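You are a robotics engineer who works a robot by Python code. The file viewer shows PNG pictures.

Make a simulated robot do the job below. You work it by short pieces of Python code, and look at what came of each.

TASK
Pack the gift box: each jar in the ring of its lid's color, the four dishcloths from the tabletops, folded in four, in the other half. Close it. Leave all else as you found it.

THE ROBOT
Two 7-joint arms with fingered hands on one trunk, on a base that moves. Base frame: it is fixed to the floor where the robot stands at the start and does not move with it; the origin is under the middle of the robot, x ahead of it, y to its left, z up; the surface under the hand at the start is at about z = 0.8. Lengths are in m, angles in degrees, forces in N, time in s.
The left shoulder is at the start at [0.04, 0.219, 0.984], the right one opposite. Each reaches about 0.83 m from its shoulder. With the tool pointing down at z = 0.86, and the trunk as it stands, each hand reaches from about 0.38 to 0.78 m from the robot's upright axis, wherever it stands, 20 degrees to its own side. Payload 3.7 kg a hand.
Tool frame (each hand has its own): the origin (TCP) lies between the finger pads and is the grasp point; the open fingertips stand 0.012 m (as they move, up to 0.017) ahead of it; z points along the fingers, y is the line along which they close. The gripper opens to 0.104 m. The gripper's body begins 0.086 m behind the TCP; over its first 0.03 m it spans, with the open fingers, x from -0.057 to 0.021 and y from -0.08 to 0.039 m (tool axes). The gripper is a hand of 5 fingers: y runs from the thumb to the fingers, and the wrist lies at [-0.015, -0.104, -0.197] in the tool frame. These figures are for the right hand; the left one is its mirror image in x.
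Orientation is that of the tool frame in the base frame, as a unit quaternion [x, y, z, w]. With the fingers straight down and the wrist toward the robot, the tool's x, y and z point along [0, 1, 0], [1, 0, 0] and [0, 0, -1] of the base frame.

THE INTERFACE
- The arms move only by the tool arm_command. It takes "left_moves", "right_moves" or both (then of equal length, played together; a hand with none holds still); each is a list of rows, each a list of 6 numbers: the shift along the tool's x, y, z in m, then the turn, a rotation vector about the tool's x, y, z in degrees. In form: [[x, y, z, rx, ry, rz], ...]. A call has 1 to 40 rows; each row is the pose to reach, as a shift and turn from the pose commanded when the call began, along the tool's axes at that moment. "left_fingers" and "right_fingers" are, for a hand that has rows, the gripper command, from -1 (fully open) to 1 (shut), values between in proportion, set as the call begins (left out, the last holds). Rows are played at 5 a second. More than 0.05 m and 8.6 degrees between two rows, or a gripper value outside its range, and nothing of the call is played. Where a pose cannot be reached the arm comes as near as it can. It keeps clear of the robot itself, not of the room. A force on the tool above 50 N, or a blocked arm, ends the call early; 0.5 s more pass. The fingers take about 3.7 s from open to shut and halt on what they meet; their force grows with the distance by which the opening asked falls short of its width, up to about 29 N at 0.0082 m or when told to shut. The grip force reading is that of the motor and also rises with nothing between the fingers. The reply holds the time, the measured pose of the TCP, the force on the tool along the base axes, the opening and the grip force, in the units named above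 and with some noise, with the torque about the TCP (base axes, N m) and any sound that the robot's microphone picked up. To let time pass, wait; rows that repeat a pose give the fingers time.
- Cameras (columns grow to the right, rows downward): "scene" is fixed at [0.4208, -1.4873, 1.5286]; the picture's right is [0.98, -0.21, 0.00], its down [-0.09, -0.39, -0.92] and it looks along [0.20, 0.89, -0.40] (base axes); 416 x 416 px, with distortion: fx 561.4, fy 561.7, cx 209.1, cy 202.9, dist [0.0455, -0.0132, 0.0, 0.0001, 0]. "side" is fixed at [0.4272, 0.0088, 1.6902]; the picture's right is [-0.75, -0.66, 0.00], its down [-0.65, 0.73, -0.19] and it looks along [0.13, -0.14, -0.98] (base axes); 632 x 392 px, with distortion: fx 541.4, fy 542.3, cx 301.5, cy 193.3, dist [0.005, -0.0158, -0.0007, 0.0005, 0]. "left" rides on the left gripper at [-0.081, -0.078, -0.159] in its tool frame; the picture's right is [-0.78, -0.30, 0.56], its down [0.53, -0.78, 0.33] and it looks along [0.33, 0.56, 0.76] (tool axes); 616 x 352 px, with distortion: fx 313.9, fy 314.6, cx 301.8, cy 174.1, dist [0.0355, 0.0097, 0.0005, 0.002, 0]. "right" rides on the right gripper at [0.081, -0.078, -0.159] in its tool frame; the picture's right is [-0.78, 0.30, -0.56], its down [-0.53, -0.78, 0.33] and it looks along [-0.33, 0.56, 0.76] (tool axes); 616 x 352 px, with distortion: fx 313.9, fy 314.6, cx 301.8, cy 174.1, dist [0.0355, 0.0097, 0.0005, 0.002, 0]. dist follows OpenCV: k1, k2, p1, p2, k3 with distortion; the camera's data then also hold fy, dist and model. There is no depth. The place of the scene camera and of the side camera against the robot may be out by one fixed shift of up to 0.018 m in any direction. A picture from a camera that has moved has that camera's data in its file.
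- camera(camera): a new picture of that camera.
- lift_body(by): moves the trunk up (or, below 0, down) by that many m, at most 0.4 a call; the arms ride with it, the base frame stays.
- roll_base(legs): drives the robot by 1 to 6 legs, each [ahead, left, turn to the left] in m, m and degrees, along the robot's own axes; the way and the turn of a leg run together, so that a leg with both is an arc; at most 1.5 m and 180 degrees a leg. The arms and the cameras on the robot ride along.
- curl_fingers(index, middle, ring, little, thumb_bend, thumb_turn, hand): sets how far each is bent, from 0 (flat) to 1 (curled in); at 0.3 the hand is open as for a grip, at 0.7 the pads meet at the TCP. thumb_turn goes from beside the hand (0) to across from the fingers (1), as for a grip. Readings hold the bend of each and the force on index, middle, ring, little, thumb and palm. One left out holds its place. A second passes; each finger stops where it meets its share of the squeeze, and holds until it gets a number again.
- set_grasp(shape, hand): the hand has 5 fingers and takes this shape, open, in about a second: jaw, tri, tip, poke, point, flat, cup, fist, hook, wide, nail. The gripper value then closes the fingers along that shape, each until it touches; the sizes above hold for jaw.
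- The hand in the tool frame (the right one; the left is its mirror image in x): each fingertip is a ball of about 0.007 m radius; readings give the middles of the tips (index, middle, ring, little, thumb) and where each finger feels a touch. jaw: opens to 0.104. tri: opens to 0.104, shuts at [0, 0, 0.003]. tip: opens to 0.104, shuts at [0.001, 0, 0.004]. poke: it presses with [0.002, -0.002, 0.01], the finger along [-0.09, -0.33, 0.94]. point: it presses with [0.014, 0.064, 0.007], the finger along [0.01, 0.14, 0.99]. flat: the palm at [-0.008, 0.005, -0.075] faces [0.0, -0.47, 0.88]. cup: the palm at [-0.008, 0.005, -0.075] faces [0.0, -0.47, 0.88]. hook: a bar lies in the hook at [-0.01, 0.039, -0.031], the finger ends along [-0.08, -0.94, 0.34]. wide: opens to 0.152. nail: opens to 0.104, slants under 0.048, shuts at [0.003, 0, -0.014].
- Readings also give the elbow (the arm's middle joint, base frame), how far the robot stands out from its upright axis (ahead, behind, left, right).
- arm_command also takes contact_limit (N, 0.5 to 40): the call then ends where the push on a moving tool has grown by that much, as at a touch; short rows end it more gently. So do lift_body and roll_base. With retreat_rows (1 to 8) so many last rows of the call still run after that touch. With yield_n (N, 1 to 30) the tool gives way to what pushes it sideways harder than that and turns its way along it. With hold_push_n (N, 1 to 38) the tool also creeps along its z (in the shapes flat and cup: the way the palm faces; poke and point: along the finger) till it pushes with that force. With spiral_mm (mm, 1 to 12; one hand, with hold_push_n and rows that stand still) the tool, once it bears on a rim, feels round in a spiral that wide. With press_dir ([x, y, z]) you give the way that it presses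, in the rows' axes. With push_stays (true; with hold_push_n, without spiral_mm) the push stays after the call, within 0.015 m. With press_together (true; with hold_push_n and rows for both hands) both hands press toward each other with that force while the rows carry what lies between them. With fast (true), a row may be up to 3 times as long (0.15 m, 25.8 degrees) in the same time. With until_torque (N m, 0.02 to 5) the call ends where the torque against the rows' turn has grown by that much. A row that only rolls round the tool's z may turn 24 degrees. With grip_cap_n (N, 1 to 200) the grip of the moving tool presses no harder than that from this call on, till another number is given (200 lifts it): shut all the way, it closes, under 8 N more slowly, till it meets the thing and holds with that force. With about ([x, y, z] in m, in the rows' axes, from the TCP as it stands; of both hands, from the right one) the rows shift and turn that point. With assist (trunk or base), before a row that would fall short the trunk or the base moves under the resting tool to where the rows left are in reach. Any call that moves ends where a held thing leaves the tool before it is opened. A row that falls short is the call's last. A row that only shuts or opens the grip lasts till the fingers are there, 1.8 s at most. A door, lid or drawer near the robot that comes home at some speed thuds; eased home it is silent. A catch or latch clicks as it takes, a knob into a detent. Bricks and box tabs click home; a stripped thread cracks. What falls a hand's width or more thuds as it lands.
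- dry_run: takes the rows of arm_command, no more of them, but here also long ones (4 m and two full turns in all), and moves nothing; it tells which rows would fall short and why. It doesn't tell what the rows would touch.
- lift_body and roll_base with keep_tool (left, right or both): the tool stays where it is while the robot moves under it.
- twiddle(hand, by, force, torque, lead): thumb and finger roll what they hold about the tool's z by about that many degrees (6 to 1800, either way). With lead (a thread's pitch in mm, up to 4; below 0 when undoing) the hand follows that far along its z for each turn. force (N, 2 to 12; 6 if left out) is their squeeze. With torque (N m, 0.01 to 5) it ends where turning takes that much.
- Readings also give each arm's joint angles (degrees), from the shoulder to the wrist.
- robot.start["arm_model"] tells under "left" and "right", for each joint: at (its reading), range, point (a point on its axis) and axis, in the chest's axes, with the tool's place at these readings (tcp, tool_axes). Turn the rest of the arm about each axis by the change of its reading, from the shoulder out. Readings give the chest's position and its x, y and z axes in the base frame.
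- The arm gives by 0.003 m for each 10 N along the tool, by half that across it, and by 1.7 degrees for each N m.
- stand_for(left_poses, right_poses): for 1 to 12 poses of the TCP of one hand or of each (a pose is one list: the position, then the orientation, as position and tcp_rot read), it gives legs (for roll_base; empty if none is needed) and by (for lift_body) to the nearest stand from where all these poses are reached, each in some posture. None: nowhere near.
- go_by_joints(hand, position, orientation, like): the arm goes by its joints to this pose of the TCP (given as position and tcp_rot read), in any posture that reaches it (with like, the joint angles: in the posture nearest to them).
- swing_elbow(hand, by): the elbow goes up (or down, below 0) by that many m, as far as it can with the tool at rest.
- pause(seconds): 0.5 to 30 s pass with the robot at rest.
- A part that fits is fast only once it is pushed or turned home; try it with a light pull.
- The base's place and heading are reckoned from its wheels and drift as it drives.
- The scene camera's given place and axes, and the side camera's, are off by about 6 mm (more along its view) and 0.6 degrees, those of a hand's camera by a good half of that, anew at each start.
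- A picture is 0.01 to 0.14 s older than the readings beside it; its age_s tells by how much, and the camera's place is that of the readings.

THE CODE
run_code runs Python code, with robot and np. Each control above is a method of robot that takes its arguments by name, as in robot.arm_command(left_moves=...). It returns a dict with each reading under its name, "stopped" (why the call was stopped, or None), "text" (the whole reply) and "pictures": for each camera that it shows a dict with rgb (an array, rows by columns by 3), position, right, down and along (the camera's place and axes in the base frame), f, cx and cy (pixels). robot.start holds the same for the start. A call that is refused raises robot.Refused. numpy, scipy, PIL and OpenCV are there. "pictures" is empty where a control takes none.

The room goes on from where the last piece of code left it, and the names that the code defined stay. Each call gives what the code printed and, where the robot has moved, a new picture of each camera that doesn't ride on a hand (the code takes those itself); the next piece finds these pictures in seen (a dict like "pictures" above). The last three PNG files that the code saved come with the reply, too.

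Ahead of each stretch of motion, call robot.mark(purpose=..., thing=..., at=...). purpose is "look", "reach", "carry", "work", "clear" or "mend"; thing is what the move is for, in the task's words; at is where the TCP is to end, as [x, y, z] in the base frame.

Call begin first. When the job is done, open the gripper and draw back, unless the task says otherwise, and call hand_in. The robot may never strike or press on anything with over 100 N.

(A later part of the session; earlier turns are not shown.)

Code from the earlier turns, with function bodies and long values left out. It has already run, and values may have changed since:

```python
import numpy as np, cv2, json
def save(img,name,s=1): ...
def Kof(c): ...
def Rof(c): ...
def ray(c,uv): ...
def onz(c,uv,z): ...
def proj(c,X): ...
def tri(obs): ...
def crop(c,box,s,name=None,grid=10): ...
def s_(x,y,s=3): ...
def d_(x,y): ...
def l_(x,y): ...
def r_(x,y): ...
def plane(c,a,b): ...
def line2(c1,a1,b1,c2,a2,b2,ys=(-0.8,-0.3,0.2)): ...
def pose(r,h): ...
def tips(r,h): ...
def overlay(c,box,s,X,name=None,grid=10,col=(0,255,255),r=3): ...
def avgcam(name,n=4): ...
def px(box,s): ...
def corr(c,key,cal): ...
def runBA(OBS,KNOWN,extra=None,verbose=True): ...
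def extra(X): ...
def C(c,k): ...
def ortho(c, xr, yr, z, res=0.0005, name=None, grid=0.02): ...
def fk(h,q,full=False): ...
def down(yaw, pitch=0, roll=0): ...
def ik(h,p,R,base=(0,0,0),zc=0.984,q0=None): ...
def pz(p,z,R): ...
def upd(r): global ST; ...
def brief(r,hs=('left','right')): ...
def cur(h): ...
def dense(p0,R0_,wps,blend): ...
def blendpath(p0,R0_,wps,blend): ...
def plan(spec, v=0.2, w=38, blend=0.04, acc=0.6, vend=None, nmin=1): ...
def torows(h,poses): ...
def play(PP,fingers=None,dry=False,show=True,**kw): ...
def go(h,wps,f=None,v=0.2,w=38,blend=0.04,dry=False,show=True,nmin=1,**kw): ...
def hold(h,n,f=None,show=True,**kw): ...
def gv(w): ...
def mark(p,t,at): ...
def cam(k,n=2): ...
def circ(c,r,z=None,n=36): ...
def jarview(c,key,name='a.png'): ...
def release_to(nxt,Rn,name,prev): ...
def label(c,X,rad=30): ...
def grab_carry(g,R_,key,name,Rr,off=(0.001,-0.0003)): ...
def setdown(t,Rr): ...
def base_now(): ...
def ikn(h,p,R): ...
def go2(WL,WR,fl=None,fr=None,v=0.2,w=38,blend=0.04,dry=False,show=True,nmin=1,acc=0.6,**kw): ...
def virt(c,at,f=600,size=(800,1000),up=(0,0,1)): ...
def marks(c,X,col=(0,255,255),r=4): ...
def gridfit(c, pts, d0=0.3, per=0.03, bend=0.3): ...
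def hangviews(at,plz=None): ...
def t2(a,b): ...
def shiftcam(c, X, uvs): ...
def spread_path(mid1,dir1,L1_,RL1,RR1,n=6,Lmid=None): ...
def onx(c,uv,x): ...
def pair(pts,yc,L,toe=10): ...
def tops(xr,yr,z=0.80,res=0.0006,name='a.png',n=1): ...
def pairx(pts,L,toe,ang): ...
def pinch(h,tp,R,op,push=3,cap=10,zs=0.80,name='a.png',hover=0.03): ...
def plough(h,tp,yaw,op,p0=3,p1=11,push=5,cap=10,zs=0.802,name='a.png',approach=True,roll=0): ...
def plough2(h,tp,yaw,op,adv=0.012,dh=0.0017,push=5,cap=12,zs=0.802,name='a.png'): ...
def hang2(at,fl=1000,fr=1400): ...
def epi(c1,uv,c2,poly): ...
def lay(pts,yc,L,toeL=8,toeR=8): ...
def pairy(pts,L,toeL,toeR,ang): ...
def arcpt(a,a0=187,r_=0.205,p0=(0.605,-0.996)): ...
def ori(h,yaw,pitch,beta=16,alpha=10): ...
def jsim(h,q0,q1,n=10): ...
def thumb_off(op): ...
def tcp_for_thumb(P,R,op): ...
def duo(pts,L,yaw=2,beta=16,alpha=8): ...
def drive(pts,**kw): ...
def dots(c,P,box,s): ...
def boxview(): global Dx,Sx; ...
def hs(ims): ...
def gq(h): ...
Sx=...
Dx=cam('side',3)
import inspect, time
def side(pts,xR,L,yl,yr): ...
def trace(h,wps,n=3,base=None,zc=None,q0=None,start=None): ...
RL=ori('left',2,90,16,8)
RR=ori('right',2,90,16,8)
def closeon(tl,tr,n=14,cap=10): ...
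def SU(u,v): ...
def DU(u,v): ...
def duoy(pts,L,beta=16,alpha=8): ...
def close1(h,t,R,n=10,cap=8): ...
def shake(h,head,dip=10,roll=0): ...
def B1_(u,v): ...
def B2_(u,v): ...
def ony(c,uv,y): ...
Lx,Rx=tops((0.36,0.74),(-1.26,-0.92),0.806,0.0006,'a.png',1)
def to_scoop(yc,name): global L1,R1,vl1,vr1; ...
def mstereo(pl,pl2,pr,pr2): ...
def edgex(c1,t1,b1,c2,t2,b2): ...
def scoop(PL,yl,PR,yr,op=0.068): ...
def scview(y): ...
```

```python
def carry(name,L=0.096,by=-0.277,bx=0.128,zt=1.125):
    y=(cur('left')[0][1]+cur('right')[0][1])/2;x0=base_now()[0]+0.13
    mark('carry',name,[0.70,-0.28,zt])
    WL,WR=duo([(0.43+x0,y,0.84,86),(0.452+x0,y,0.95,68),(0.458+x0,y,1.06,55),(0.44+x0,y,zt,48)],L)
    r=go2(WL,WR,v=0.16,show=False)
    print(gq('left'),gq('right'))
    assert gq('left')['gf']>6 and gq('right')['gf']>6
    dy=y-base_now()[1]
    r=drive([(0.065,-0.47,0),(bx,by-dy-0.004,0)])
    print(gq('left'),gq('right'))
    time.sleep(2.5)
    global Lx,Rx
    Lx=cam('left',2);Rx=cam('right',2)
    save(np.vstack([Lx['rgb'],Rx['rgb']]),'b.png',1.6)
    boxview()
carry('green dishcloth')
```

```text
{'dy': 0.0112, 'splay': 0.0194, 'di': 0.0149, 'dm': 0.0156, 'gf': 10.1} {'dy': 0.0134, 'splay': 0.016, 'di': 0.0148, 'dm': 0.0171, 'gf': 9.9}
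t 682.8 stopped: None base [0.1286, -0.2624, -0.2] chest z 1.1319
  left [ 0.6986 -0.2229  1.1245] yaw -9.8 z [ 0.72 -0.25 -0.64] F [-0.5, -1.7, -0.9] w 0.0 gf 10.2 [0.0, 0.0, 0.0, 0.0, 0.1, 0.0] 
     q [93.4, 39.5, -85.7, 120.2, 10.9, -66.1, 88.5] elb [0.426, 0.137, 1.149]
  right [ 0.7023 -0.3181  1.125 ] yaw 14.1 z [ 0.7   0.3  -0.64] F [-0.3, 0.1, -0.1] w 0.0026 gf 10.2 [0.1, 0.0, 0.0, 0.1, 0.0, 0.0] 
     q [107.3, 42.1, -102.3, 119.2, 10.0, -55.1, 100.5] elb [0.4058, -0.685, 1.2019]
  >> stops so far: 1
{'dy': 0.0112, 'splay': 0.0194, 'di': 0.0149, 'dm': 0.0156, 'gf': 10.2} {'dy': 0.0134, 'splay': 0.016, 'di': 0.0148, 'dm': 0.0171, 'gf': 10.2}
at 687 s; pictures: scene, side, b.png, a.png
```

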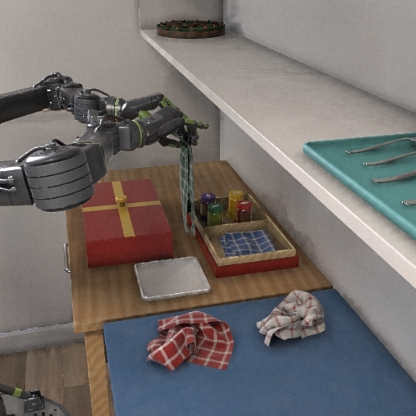

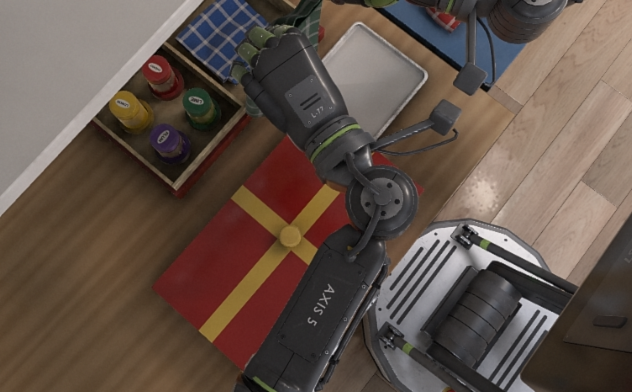

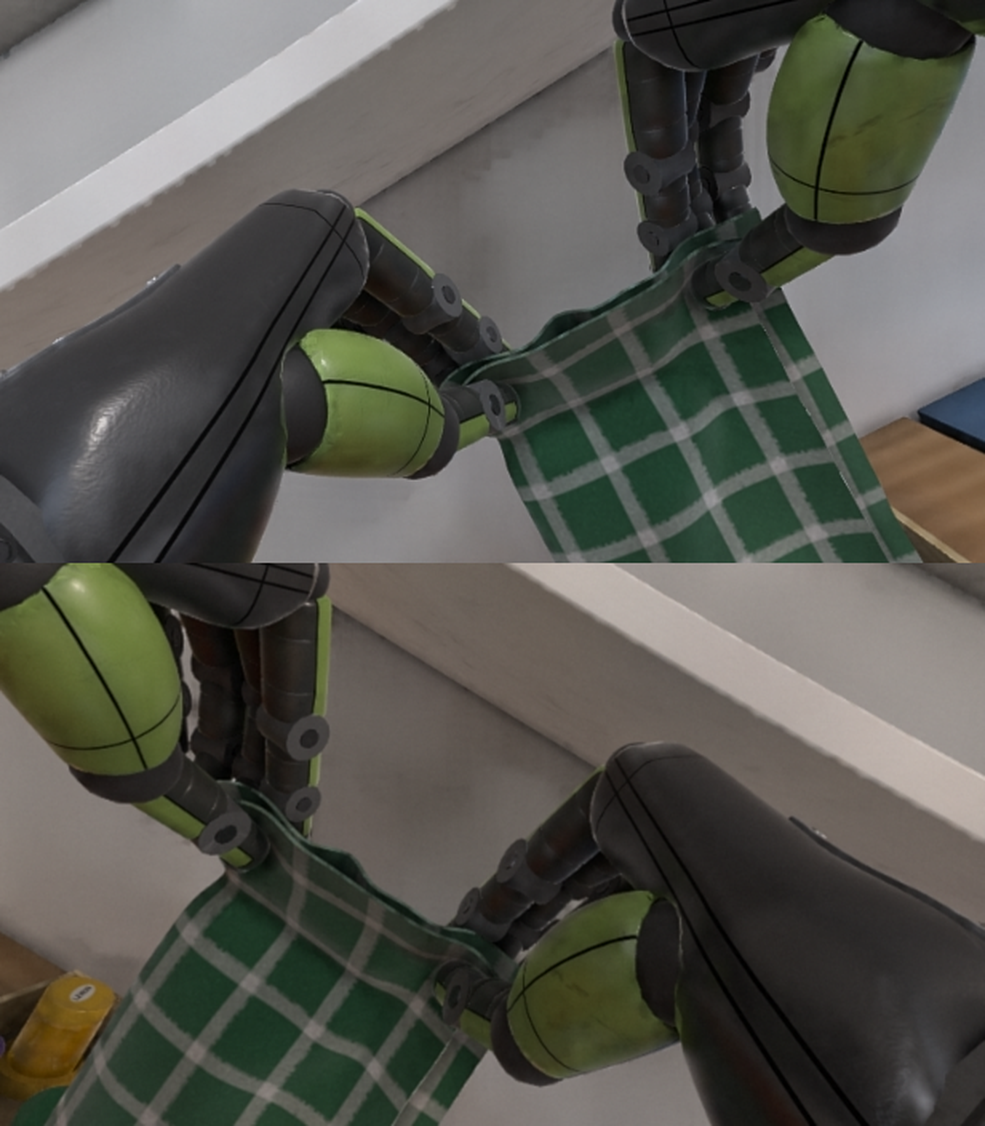

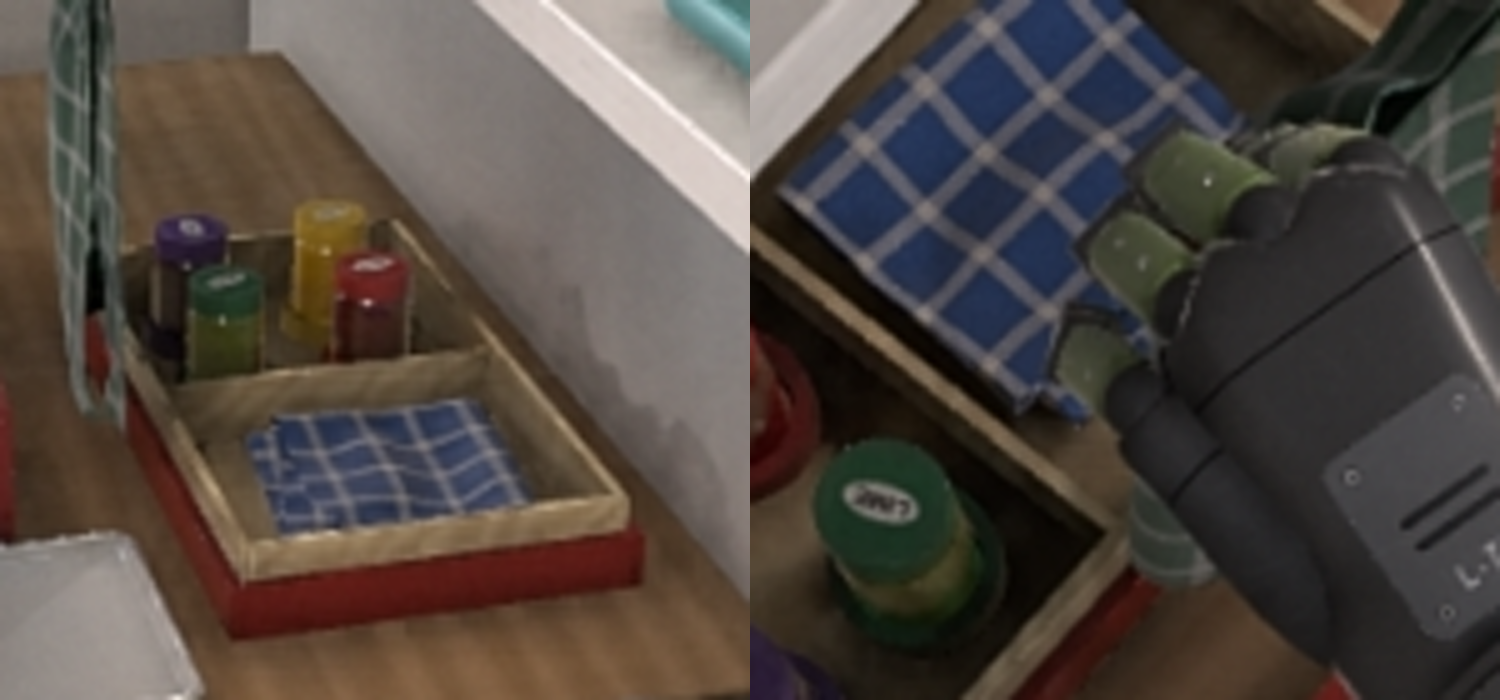

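```python
a=onz(Dx,DU(1083,232),1.17);b=onz(Dx,DU(1207,180),1.17)
print('real',b-a,'odom',np.array([0.6986,-0.2229])-[0.6879,-0.1745])
print('yellow R',onz(Rx,(82/1.6,(993-563)/1.6),0.885),'side',onz(Dx,(123.5,104),0.885))
print('bottom tube',onz(Dx,DU(1170,570),0.885),'scene',onz(Sx,SU(95,310),0.885),onz(Sx,SU(120,428),0.882),onz(Sx,SU(80,418),0.882))
def onplane(c,yr,zr,x,res=0.0005):
    ys=np.arange(yr[1],yr[0],-res);zs=np.arange(zr[1],zr[0],-res);Z,Y=np.meshgrid(zs,ys,indexing='ij')
    uv=proj(c,np.stack([np.full(Y.size,x),Y.ravel(),Z.ravel()],1))
    im=cv2.remap(np.ascontiguousarray(c['rgb']),uv[:,0].reshape(Y.shape).astype(np.float32),uv[:,1].reshape(Y.shape).astype(np.float32),cv2.INTER_CUBIC)
    for y in np.arange(np.ceil(yr[0]/.02)*.02,yr[1],.02):
        j=int(round((yr[1]-y)/res));cv2.putText(im,'%.2f'%y,(j-20,12),0,0.35,(255,255,0),1)
        for z in np.arange(np.ceil(zr[0]/.02)*.02,zr[1],.02):
            i=int(round((zr[1]-z)/res));cv2.circle(im,(j,i),1,(255,255,0),-1);cv2.putText(im,'%.2f'%z,(0,i+4),0,0.35,(255,255,0),1)
    return im
save(np.hstack([onplane(Lx,(-0.38,-0.17),(0.95,1.17),0.70,0.0004),onplane(Rx,(-0.38,-0.17),(0.95,1.17),0.70,0.0004)]),'a.png')
```

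```text
real [-0.0113 -0.0252  0.    ] odom [ 0.0107 -0.0484]
yellow R [ 0.8813 -0.1041  0.885 ] side [ 0.8398 -0.0221  0.885 ]
bottom tube [ 0.6779 -0.1446  0.885 ] scene [ 0.6803 -0.142   0.885 ] [ 0.6675 -0.274   0.882 ] [ 0.6502 -0.2589  0.882 ]
at 687 s; pictures: a.png
```

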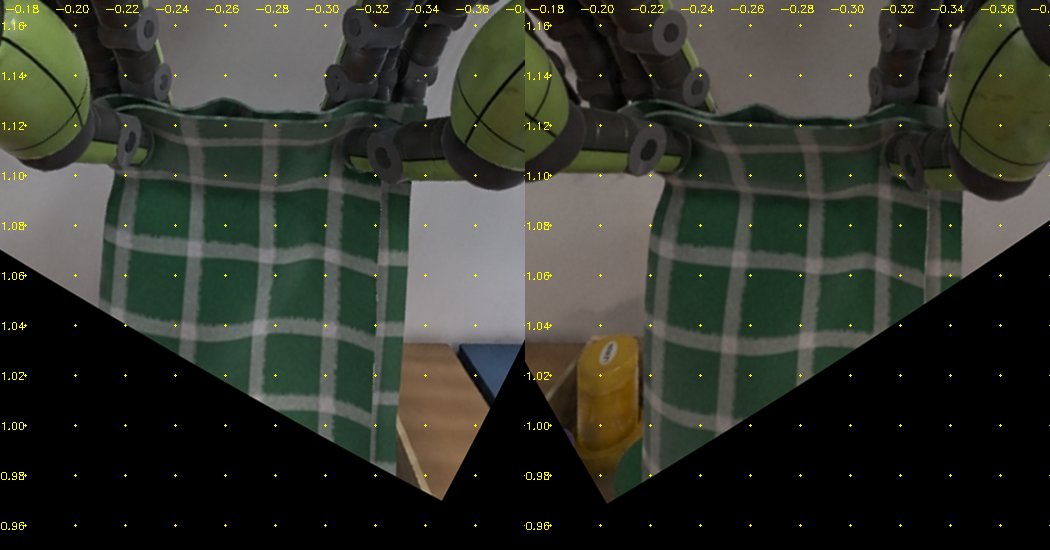

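```python
def duoy(pts,L,dz=0,beta=16,alpha=8):
    WL=[];WR=[]
    for x,y,z,pt,yw in pts:
        a_,b_=duo([(x,y,z,pt)],L,yw,beta,alpha)
        WL.append((a_[0][0]-[0,0,dz/2],a_[0][1]));WR.append((b_[0][0]+[0,0,dz/2],b_[0][1]))
    return WL,WR
y=-0.293
WL,WR=duoy([(0.745,-0.288,1.118,44,2),(0.783,y,1.098,40,1),(0.801,y,1.065,36,1),(0.85,y,1.028,32,1),(0.903,y,0.98,30,1)],0.096,0.003)
d=go2(WL,WR,dry=True);assert 'every row' in d['text']
mark('carry','green dishcloth',[0.903,y,0.98])
r=go2(WL,WR,v=0.08,blend=0.025)
print(gq('left'),gq('right'))
Lx=cam('left',1);Rx=cam('right',1)
save(np.vstack([Lx['rgb'],Rx['rgb']]),'b.png',1.6)
boxview()
a=ortho(Dx,(0.70,0.92),(-0.36,-0.13),0.825,0.0004,None,0.02)
b=ortho(Sx,(0.70,0.92),(-0.36,-0.13),0.825,0.0004,None,0.02)
save(np.hstack([a,b]),'c.png')
```

```text
9 every row is in reach
left fingertips at the last pose, as now bent (base frame): [[0.907, -0.253, 0.978], [0.908, -0.235, 0.973], [0.908, -0.219, 0.974], [0.908, -0.201, 0.982], [0.896, -0.246, 0.97]]
right fingertips at the last pose, as now bent (base frame): [[0.903, -0.336, 0.979], [0.906, -0.351, 0.976], [0.911, -0.368, 0.977], [0.945, -0.379, 1.007], [0.892, -0.343, 0.972]]
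t 694.6 stopped: None base [0.1285, -0.2624, -0.2] chest z 1.1318
  left [ 0.9013 -0.2455  0.9783] yaw -8.5 z [ 0.49 -0.26 -0.83] F [-0.5, -1.6, -1.0] w 0.0 gf 10.2 [0.0, 0.0, 0.0, 0.1, 0.0, 0.1] 
     q [87.0, 13.6, -93.8, 53.5, 36.3, -26.2, 68.8] elb [0.4811, 0.0059, 1.1151]
  right [ 0.9037 -0.3409  0.9818] yaw 10.1 z [ 0.47  0.29 -0.83] F [0.5, -0.2, -0.7] w 0.0026 gf 9.8 [0.0, 0.0, 0.1, 0.1, 0.0, 0.1] 
     q [97.9, 17.1, -118.1, 54.8, 41.9, -12.8, 84.0] elb [0.4739, -0.5639, 1.1651]
  >> left joints allow a turn about the tool's z of: [10.0, -60.0]
  >> right joints allow a turn about the tool's z of: [80.0, -40.0]
  >> stops so far: 1
{'dy': 0.0113, 'splay': 0.0186, 'di': 0.0146, 'dm': 0.0159, 'gf': 10.2} {'dy': 0.0134, 'splay': 0.016, 'di': 0.0148, 'dm': 0.0171, 'gf': 9.8}
at 696 s; pictures: scene, side, b.png, a.png, c.png
```

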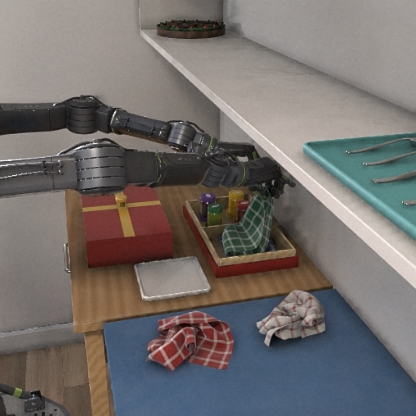

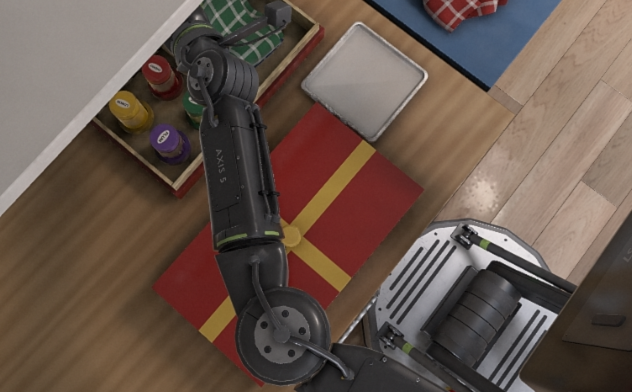

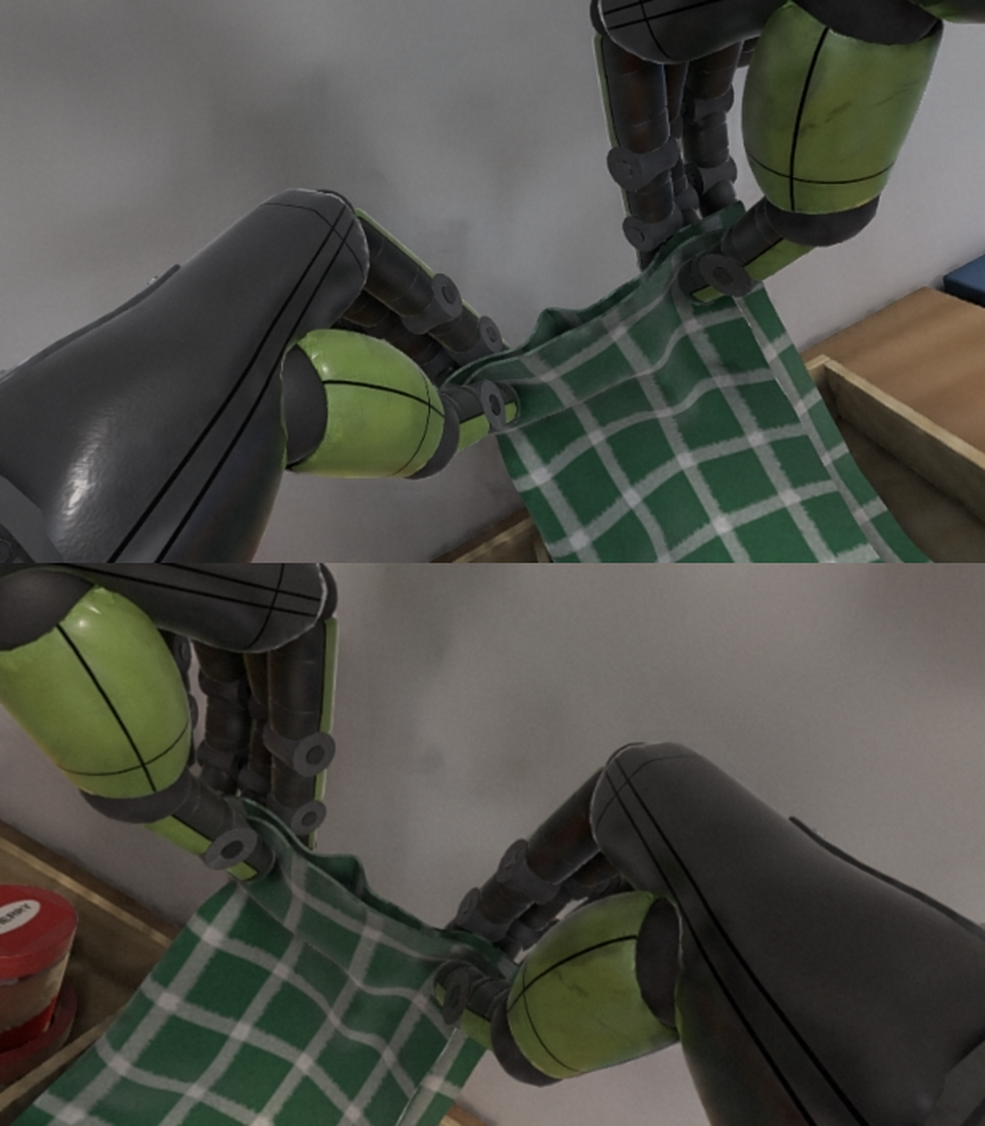

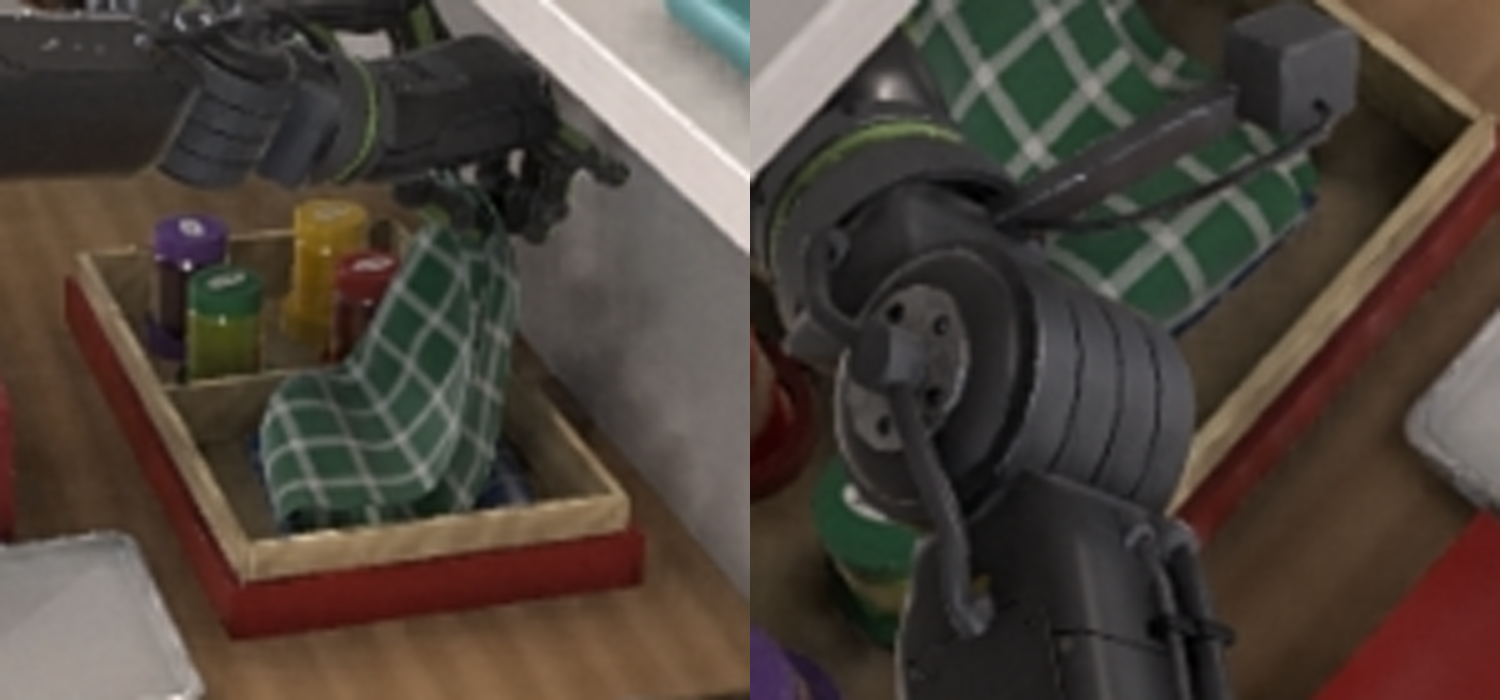

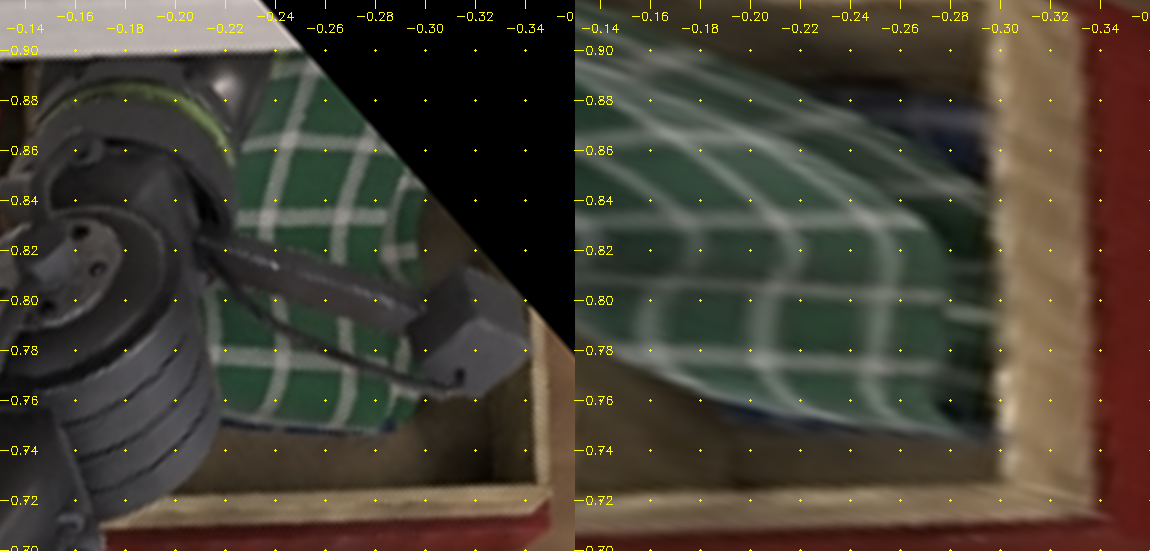

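```python
WL,WR=duoy([(0.921,y-0.002,0.978,31,1)],0.096,0.003)
d=go2(WL,WR,dry=True);assert 'every row' in d['text']
mark('work','green dishcloth',[0.921,y,0.978])
r=go2(WL,WR,v=0.04)
boxview()
a=ortho(Dx,(0.70,0.92),(-0.36,-0.13),0.825,0.0004,None,0.02)
b=ortho(Sx,(0.70,0.92),(-0.36,-0.13),0.825,0.0004,None,0.02)
save(np.hstack([a,b]),'c.png')
```

```text
2 every row is in reach
left fingertips at the last pose, as now bent (base frame): [[0.925, -0.255, 0.976], [0.926, -0.237, 0.971], [0.926, -0.221, 0.972], [0.926, -0.203, 0.981], [0.914, -0.248, 0.968]]
right fingertips at the last pose, as now bent (base frame): [[0.921, -0.338, 0.977], [0.924, -0.353, 0.974], [0.929, -0.37, 0.975], [0.963, -0.381, 1.006], [0.909, -0.345, 0.969]]
t 700.9 stopped: None base [0.1285, -0.2624, -0.2] chest z 1.1318
  left [ 0.9205 -0.2467  0.9765] yaw -8.3 z [ 0.5  -0.27 -0.83] F [-0.6, -1.6, -1.1] w 0.0 gf 10.1 [0.0, 0.1, 0.1, 0.0, 0.1, 0.0] 
     q [87.0, 9.3, -95.1, 43.9, 41.9, -21.4, 63.7] elb [0.484, -0.0169, 1.1142]
  right [ 0.9222 -0.3434  0.9792] yaw 10.3 z [ 0.49  0.28 -0.83] F [0.4, -0.3, -0.6] w 0.0026 gf 10.2 [0.1, 0.1, 0.0, 0.1, 0.1, 0.1] 
     q [97.8, 12.6, -124.3, 46.2, 49.3, -7.1, 81.7] elb [0.4791, -0.5401, 1.1641]
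  >> left joints allow a turn about the tool's z of: [0.0, -50.0]
  >> right joints allow a turn about the tool's z of: [70.0, -30.0]
  >> stops so far: 1
at 701 s; pictures: scene, side, a.png, c.png
```

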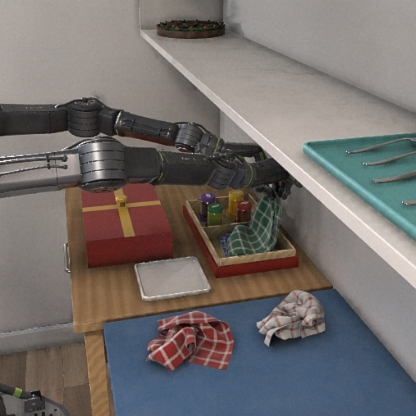

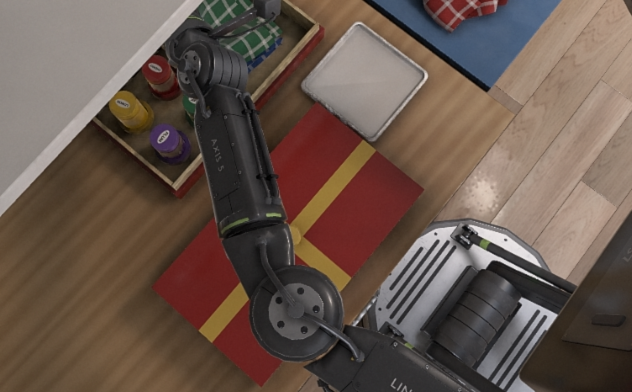

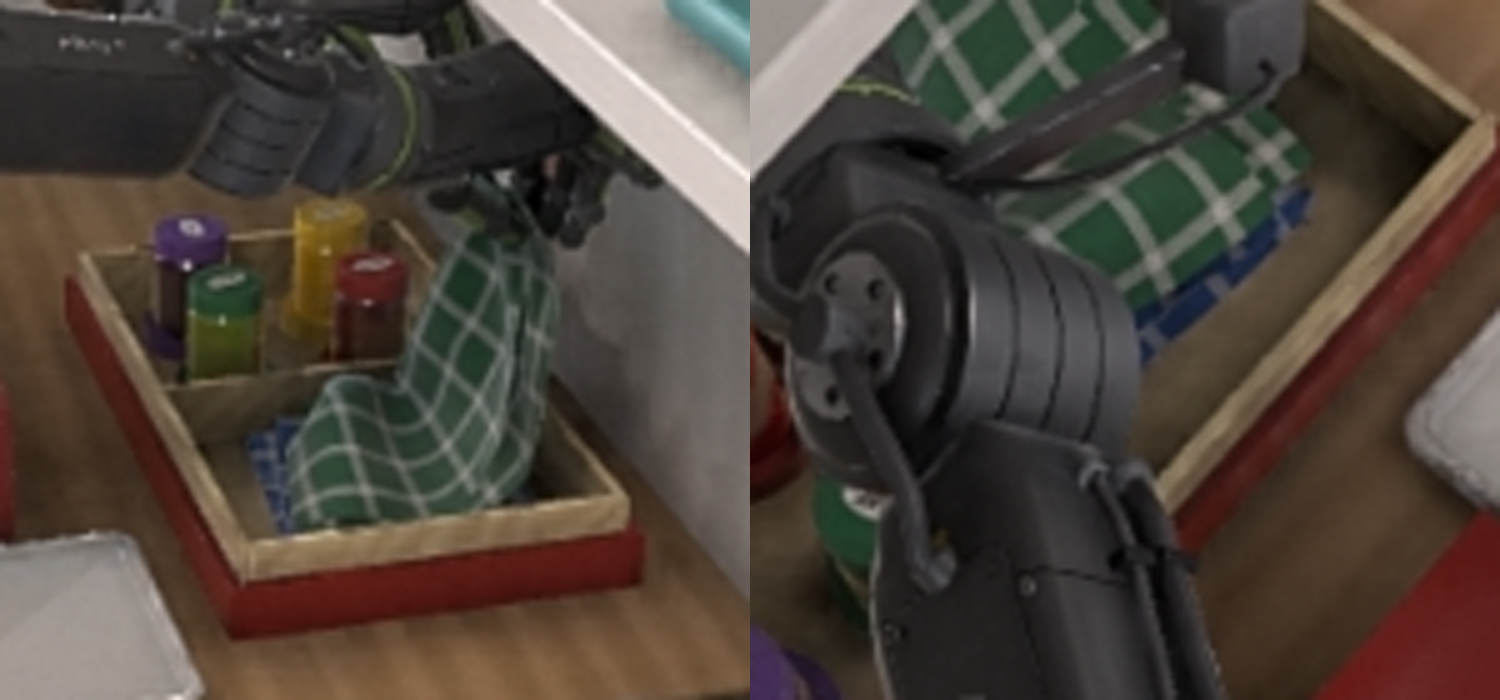

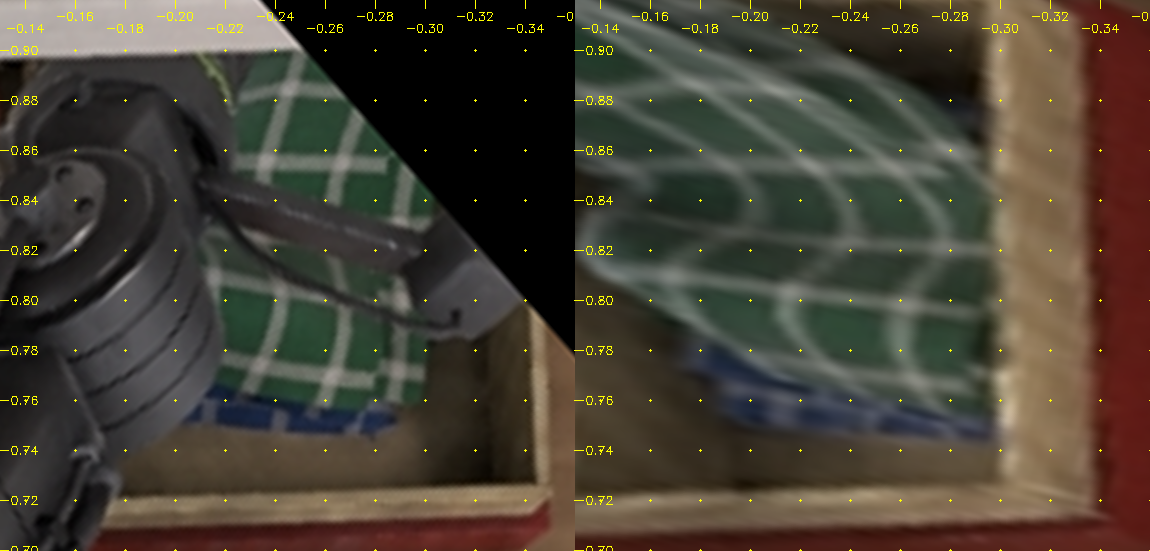

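```python
y=-0.295
WL,WR=duoy([(0.915,y,0.945,29,0),(0.892,y,0.912,29,-1),(0.850,y,0.882,30,-2)],0.096,0.001)
mark('work','green dishcloth',[0.85,y,0.882])
r=go2(WL,WR,v=0.08,blend=0.02,contact_limit=5)
print(gq('left'),gq('right'))
def foldview(z=0.83,ox=0.04,oy=-0.06):
    global Lx,Rx
    Lx=cam('left',2);Rx=cam('right',2)
    boxview()
    a=ortho(Dx,(0.70,0.92),(-0.36,-0.13),z,0.0004,None,0.02);b=ortho(Sx,(0.70,0.92),(-0.36,-0.13),z,0.0004,None,0.02)
    c_=ortho(Lx,(0.70+ox,0.92+ox),(-0.36+oy,-0.13+oy),z,0.0004,None,0.02);d_=ortho(Rx,(0.70+ox,0.92+ox),(-0.36+oy,-0.13+oy),z,0.0004,None,0.02)
    n=min(a.shape[1],c_.shape[1])
    save(np.vstack([np.hstack([a[:,:n],b[:,:n]]),np.hstack([c_[:,:n],d_[:,:n]])]),'c.png')
    save(np.vstack([Lx['rgb'],Rx['rgb']]),'b.png',1.6)
foldview()
```

```text
t 707.9 stopped: None base [0.1285, -0.2624, -0.2] chest z 1.1322
  left [ 0.8512 -0.2465  0.881 ] yaw -11.1 z [ 0.47 -0.29 -0.83] F [0.0, -0.1, 0.1] w 0.0 gf 9.8 [0.0, 0.0, 0.1, 0.0, 0.0, 0.1] 
     q [71.6, 19.6, -85.0, 65.6, 12.8, -27.6, 78.4] elb [0.459, 0.0389, 1.038]
  right [ 0.8475 -0.3433  0.8824] yaw 7.3 z [ 0.49  0.26 -0.83] F [-0.2, 0.4, -0.2] w 0.0026 gf 10.0 [0.0, 0.1, 0.0, 0.1, 0.0, 0.0] 
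     q [77.7, 26.4, -96.4, 71.1, 8.3, -28.3, 94.1] elb [0.4531, -0.6099, 1.0679]
  >> left joints allow a turn about the tool's z of: [70.0, -90.0]
  >> right joints allow a turn about the tool's z of: [110.0, -70.0]
  >> stops so far: 1
{'dy': 0.0113, 'splay': 0.0186, 'di': 0.0146, 'dm': 0.0159, 'gf': 9.8} {'dy': 0.0134, 'splay': 0.016, 'di': 0.0148, 'dm': 0.0171, 'gf': 10.0}
at 709 s; pictures: scene, side, a.png, c.png, b.png
```

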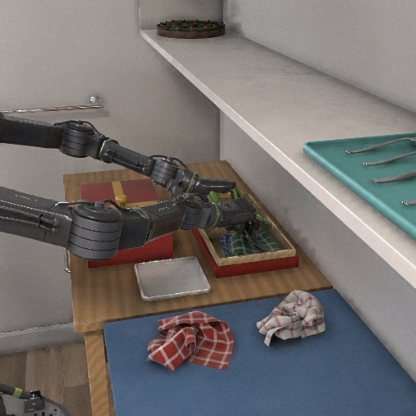

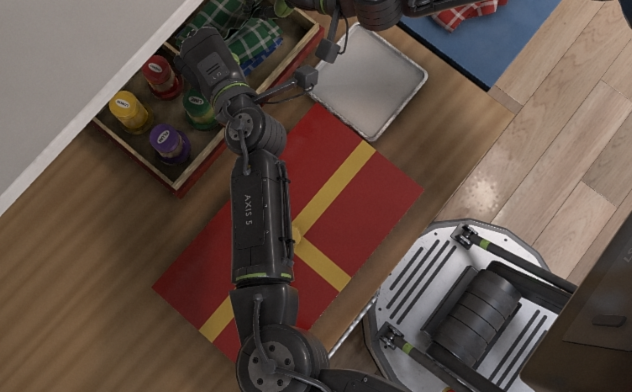

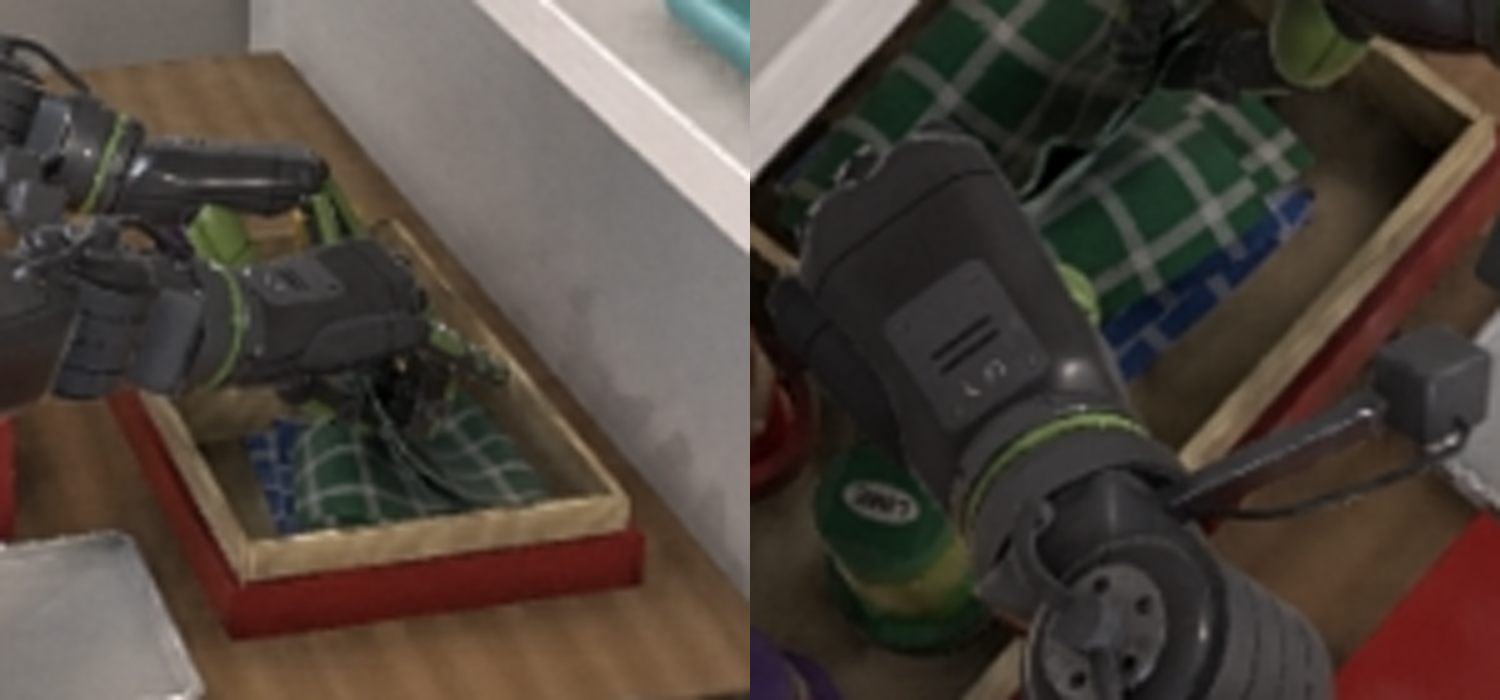

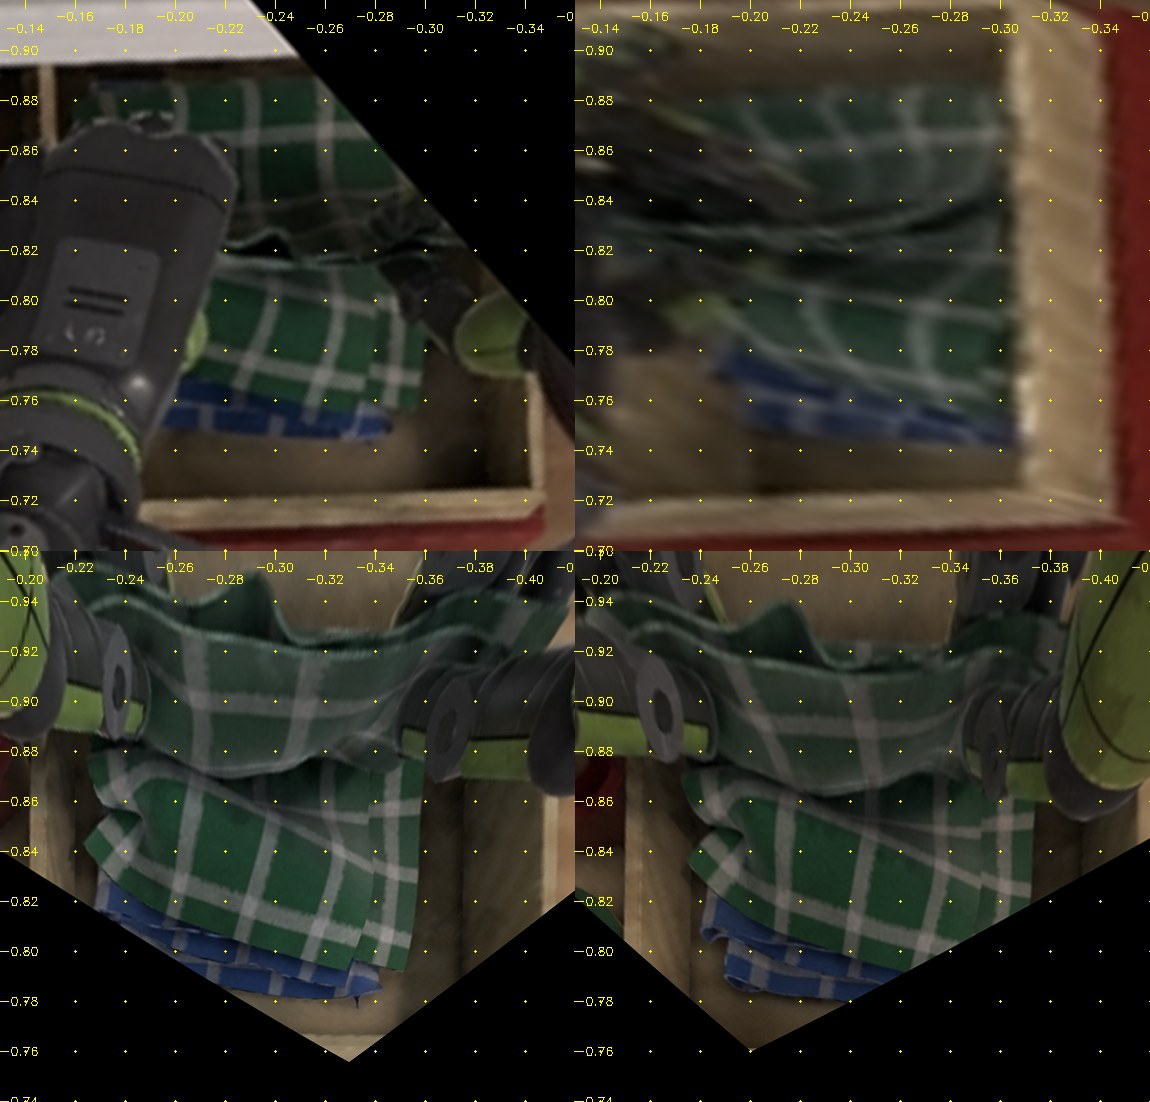

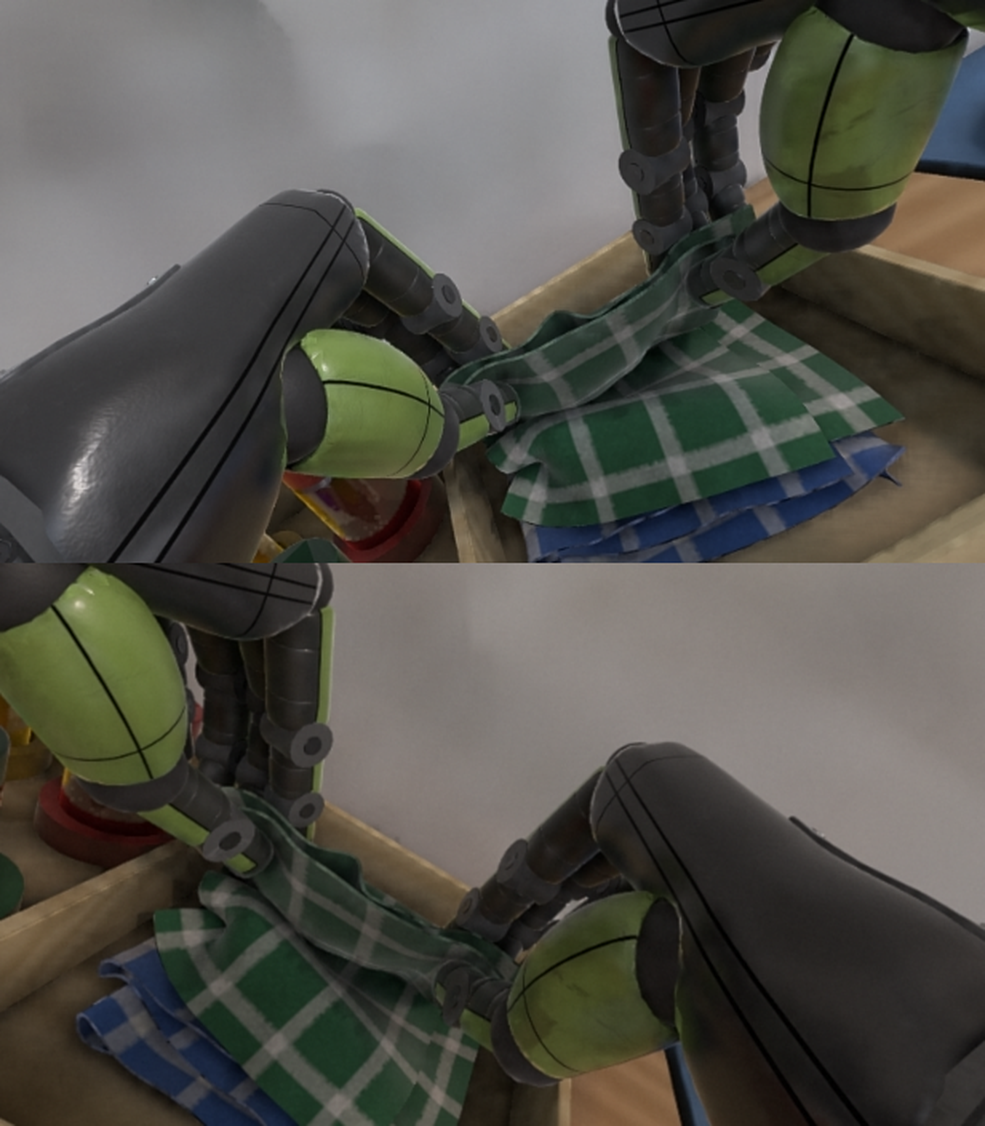

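```python
mark('work','green dishcloth',[0.835,y,0.88])
WL,WR=duoy([(0.835,y,0.880,30,-2)],0.096)
r=go2(WL,WR,v=0.04,show=False)
mark('clear','green dishcloth',[0.76,y,0.985])
r=hold(['left','right'],4,f=gv(0.03),show=False)
WL,WR=duoy([(0.815,y-0.002,0.886,28,-2),(0.792,y-0.005,0.908,24,-1),(0.76,y-0.008,0.985,15,0)],0.096)
r=go2(WL,WR,v=0.08,blend=0.015)
foldview()
```

```text
t 714.8 stopped: None base [0.1285, -0.2624, -0.2] chest z 1.1309
  left [ 0.7593 -0.2555  0.9848] yaw -8.2 z [ 0.25 -0.27 -0.93] F [-0.2, -0.2, -0.4] w 0.029 gf 0.0 [0.0, 0.1, 0.0, 0.0, 0.0, 0.0] 
     q [87.7, 27.3, -86.0, 90.1, 45.3, -53.8, 70.8] elb [0.4597, 0.079, 1.122]
  right [ 0.7595 -0.3521  0.9851] yaw 8.3 z [ 0.25  0.28 -0.93] F [-0.4, 0.2, -0.3] w 0.0307 gf 0.2 [0.0, 0.0, 0.0, 0.0, 0.1, 0.0] 
     q [102.2, 36.4, -106.6, 93.6, 53.2, -39.0, 75.0] elb [0.429, -0.6602, 1.182]
  >> left joints allow a turn about the tool's z of: [30.0, -110.0]
  >> right joints allow a turn about the tool's z of: [130.0, -20.0]
  >> stops so far: 1
at 715 s; pictures: scene, side, a.png, c.png, b.png
```

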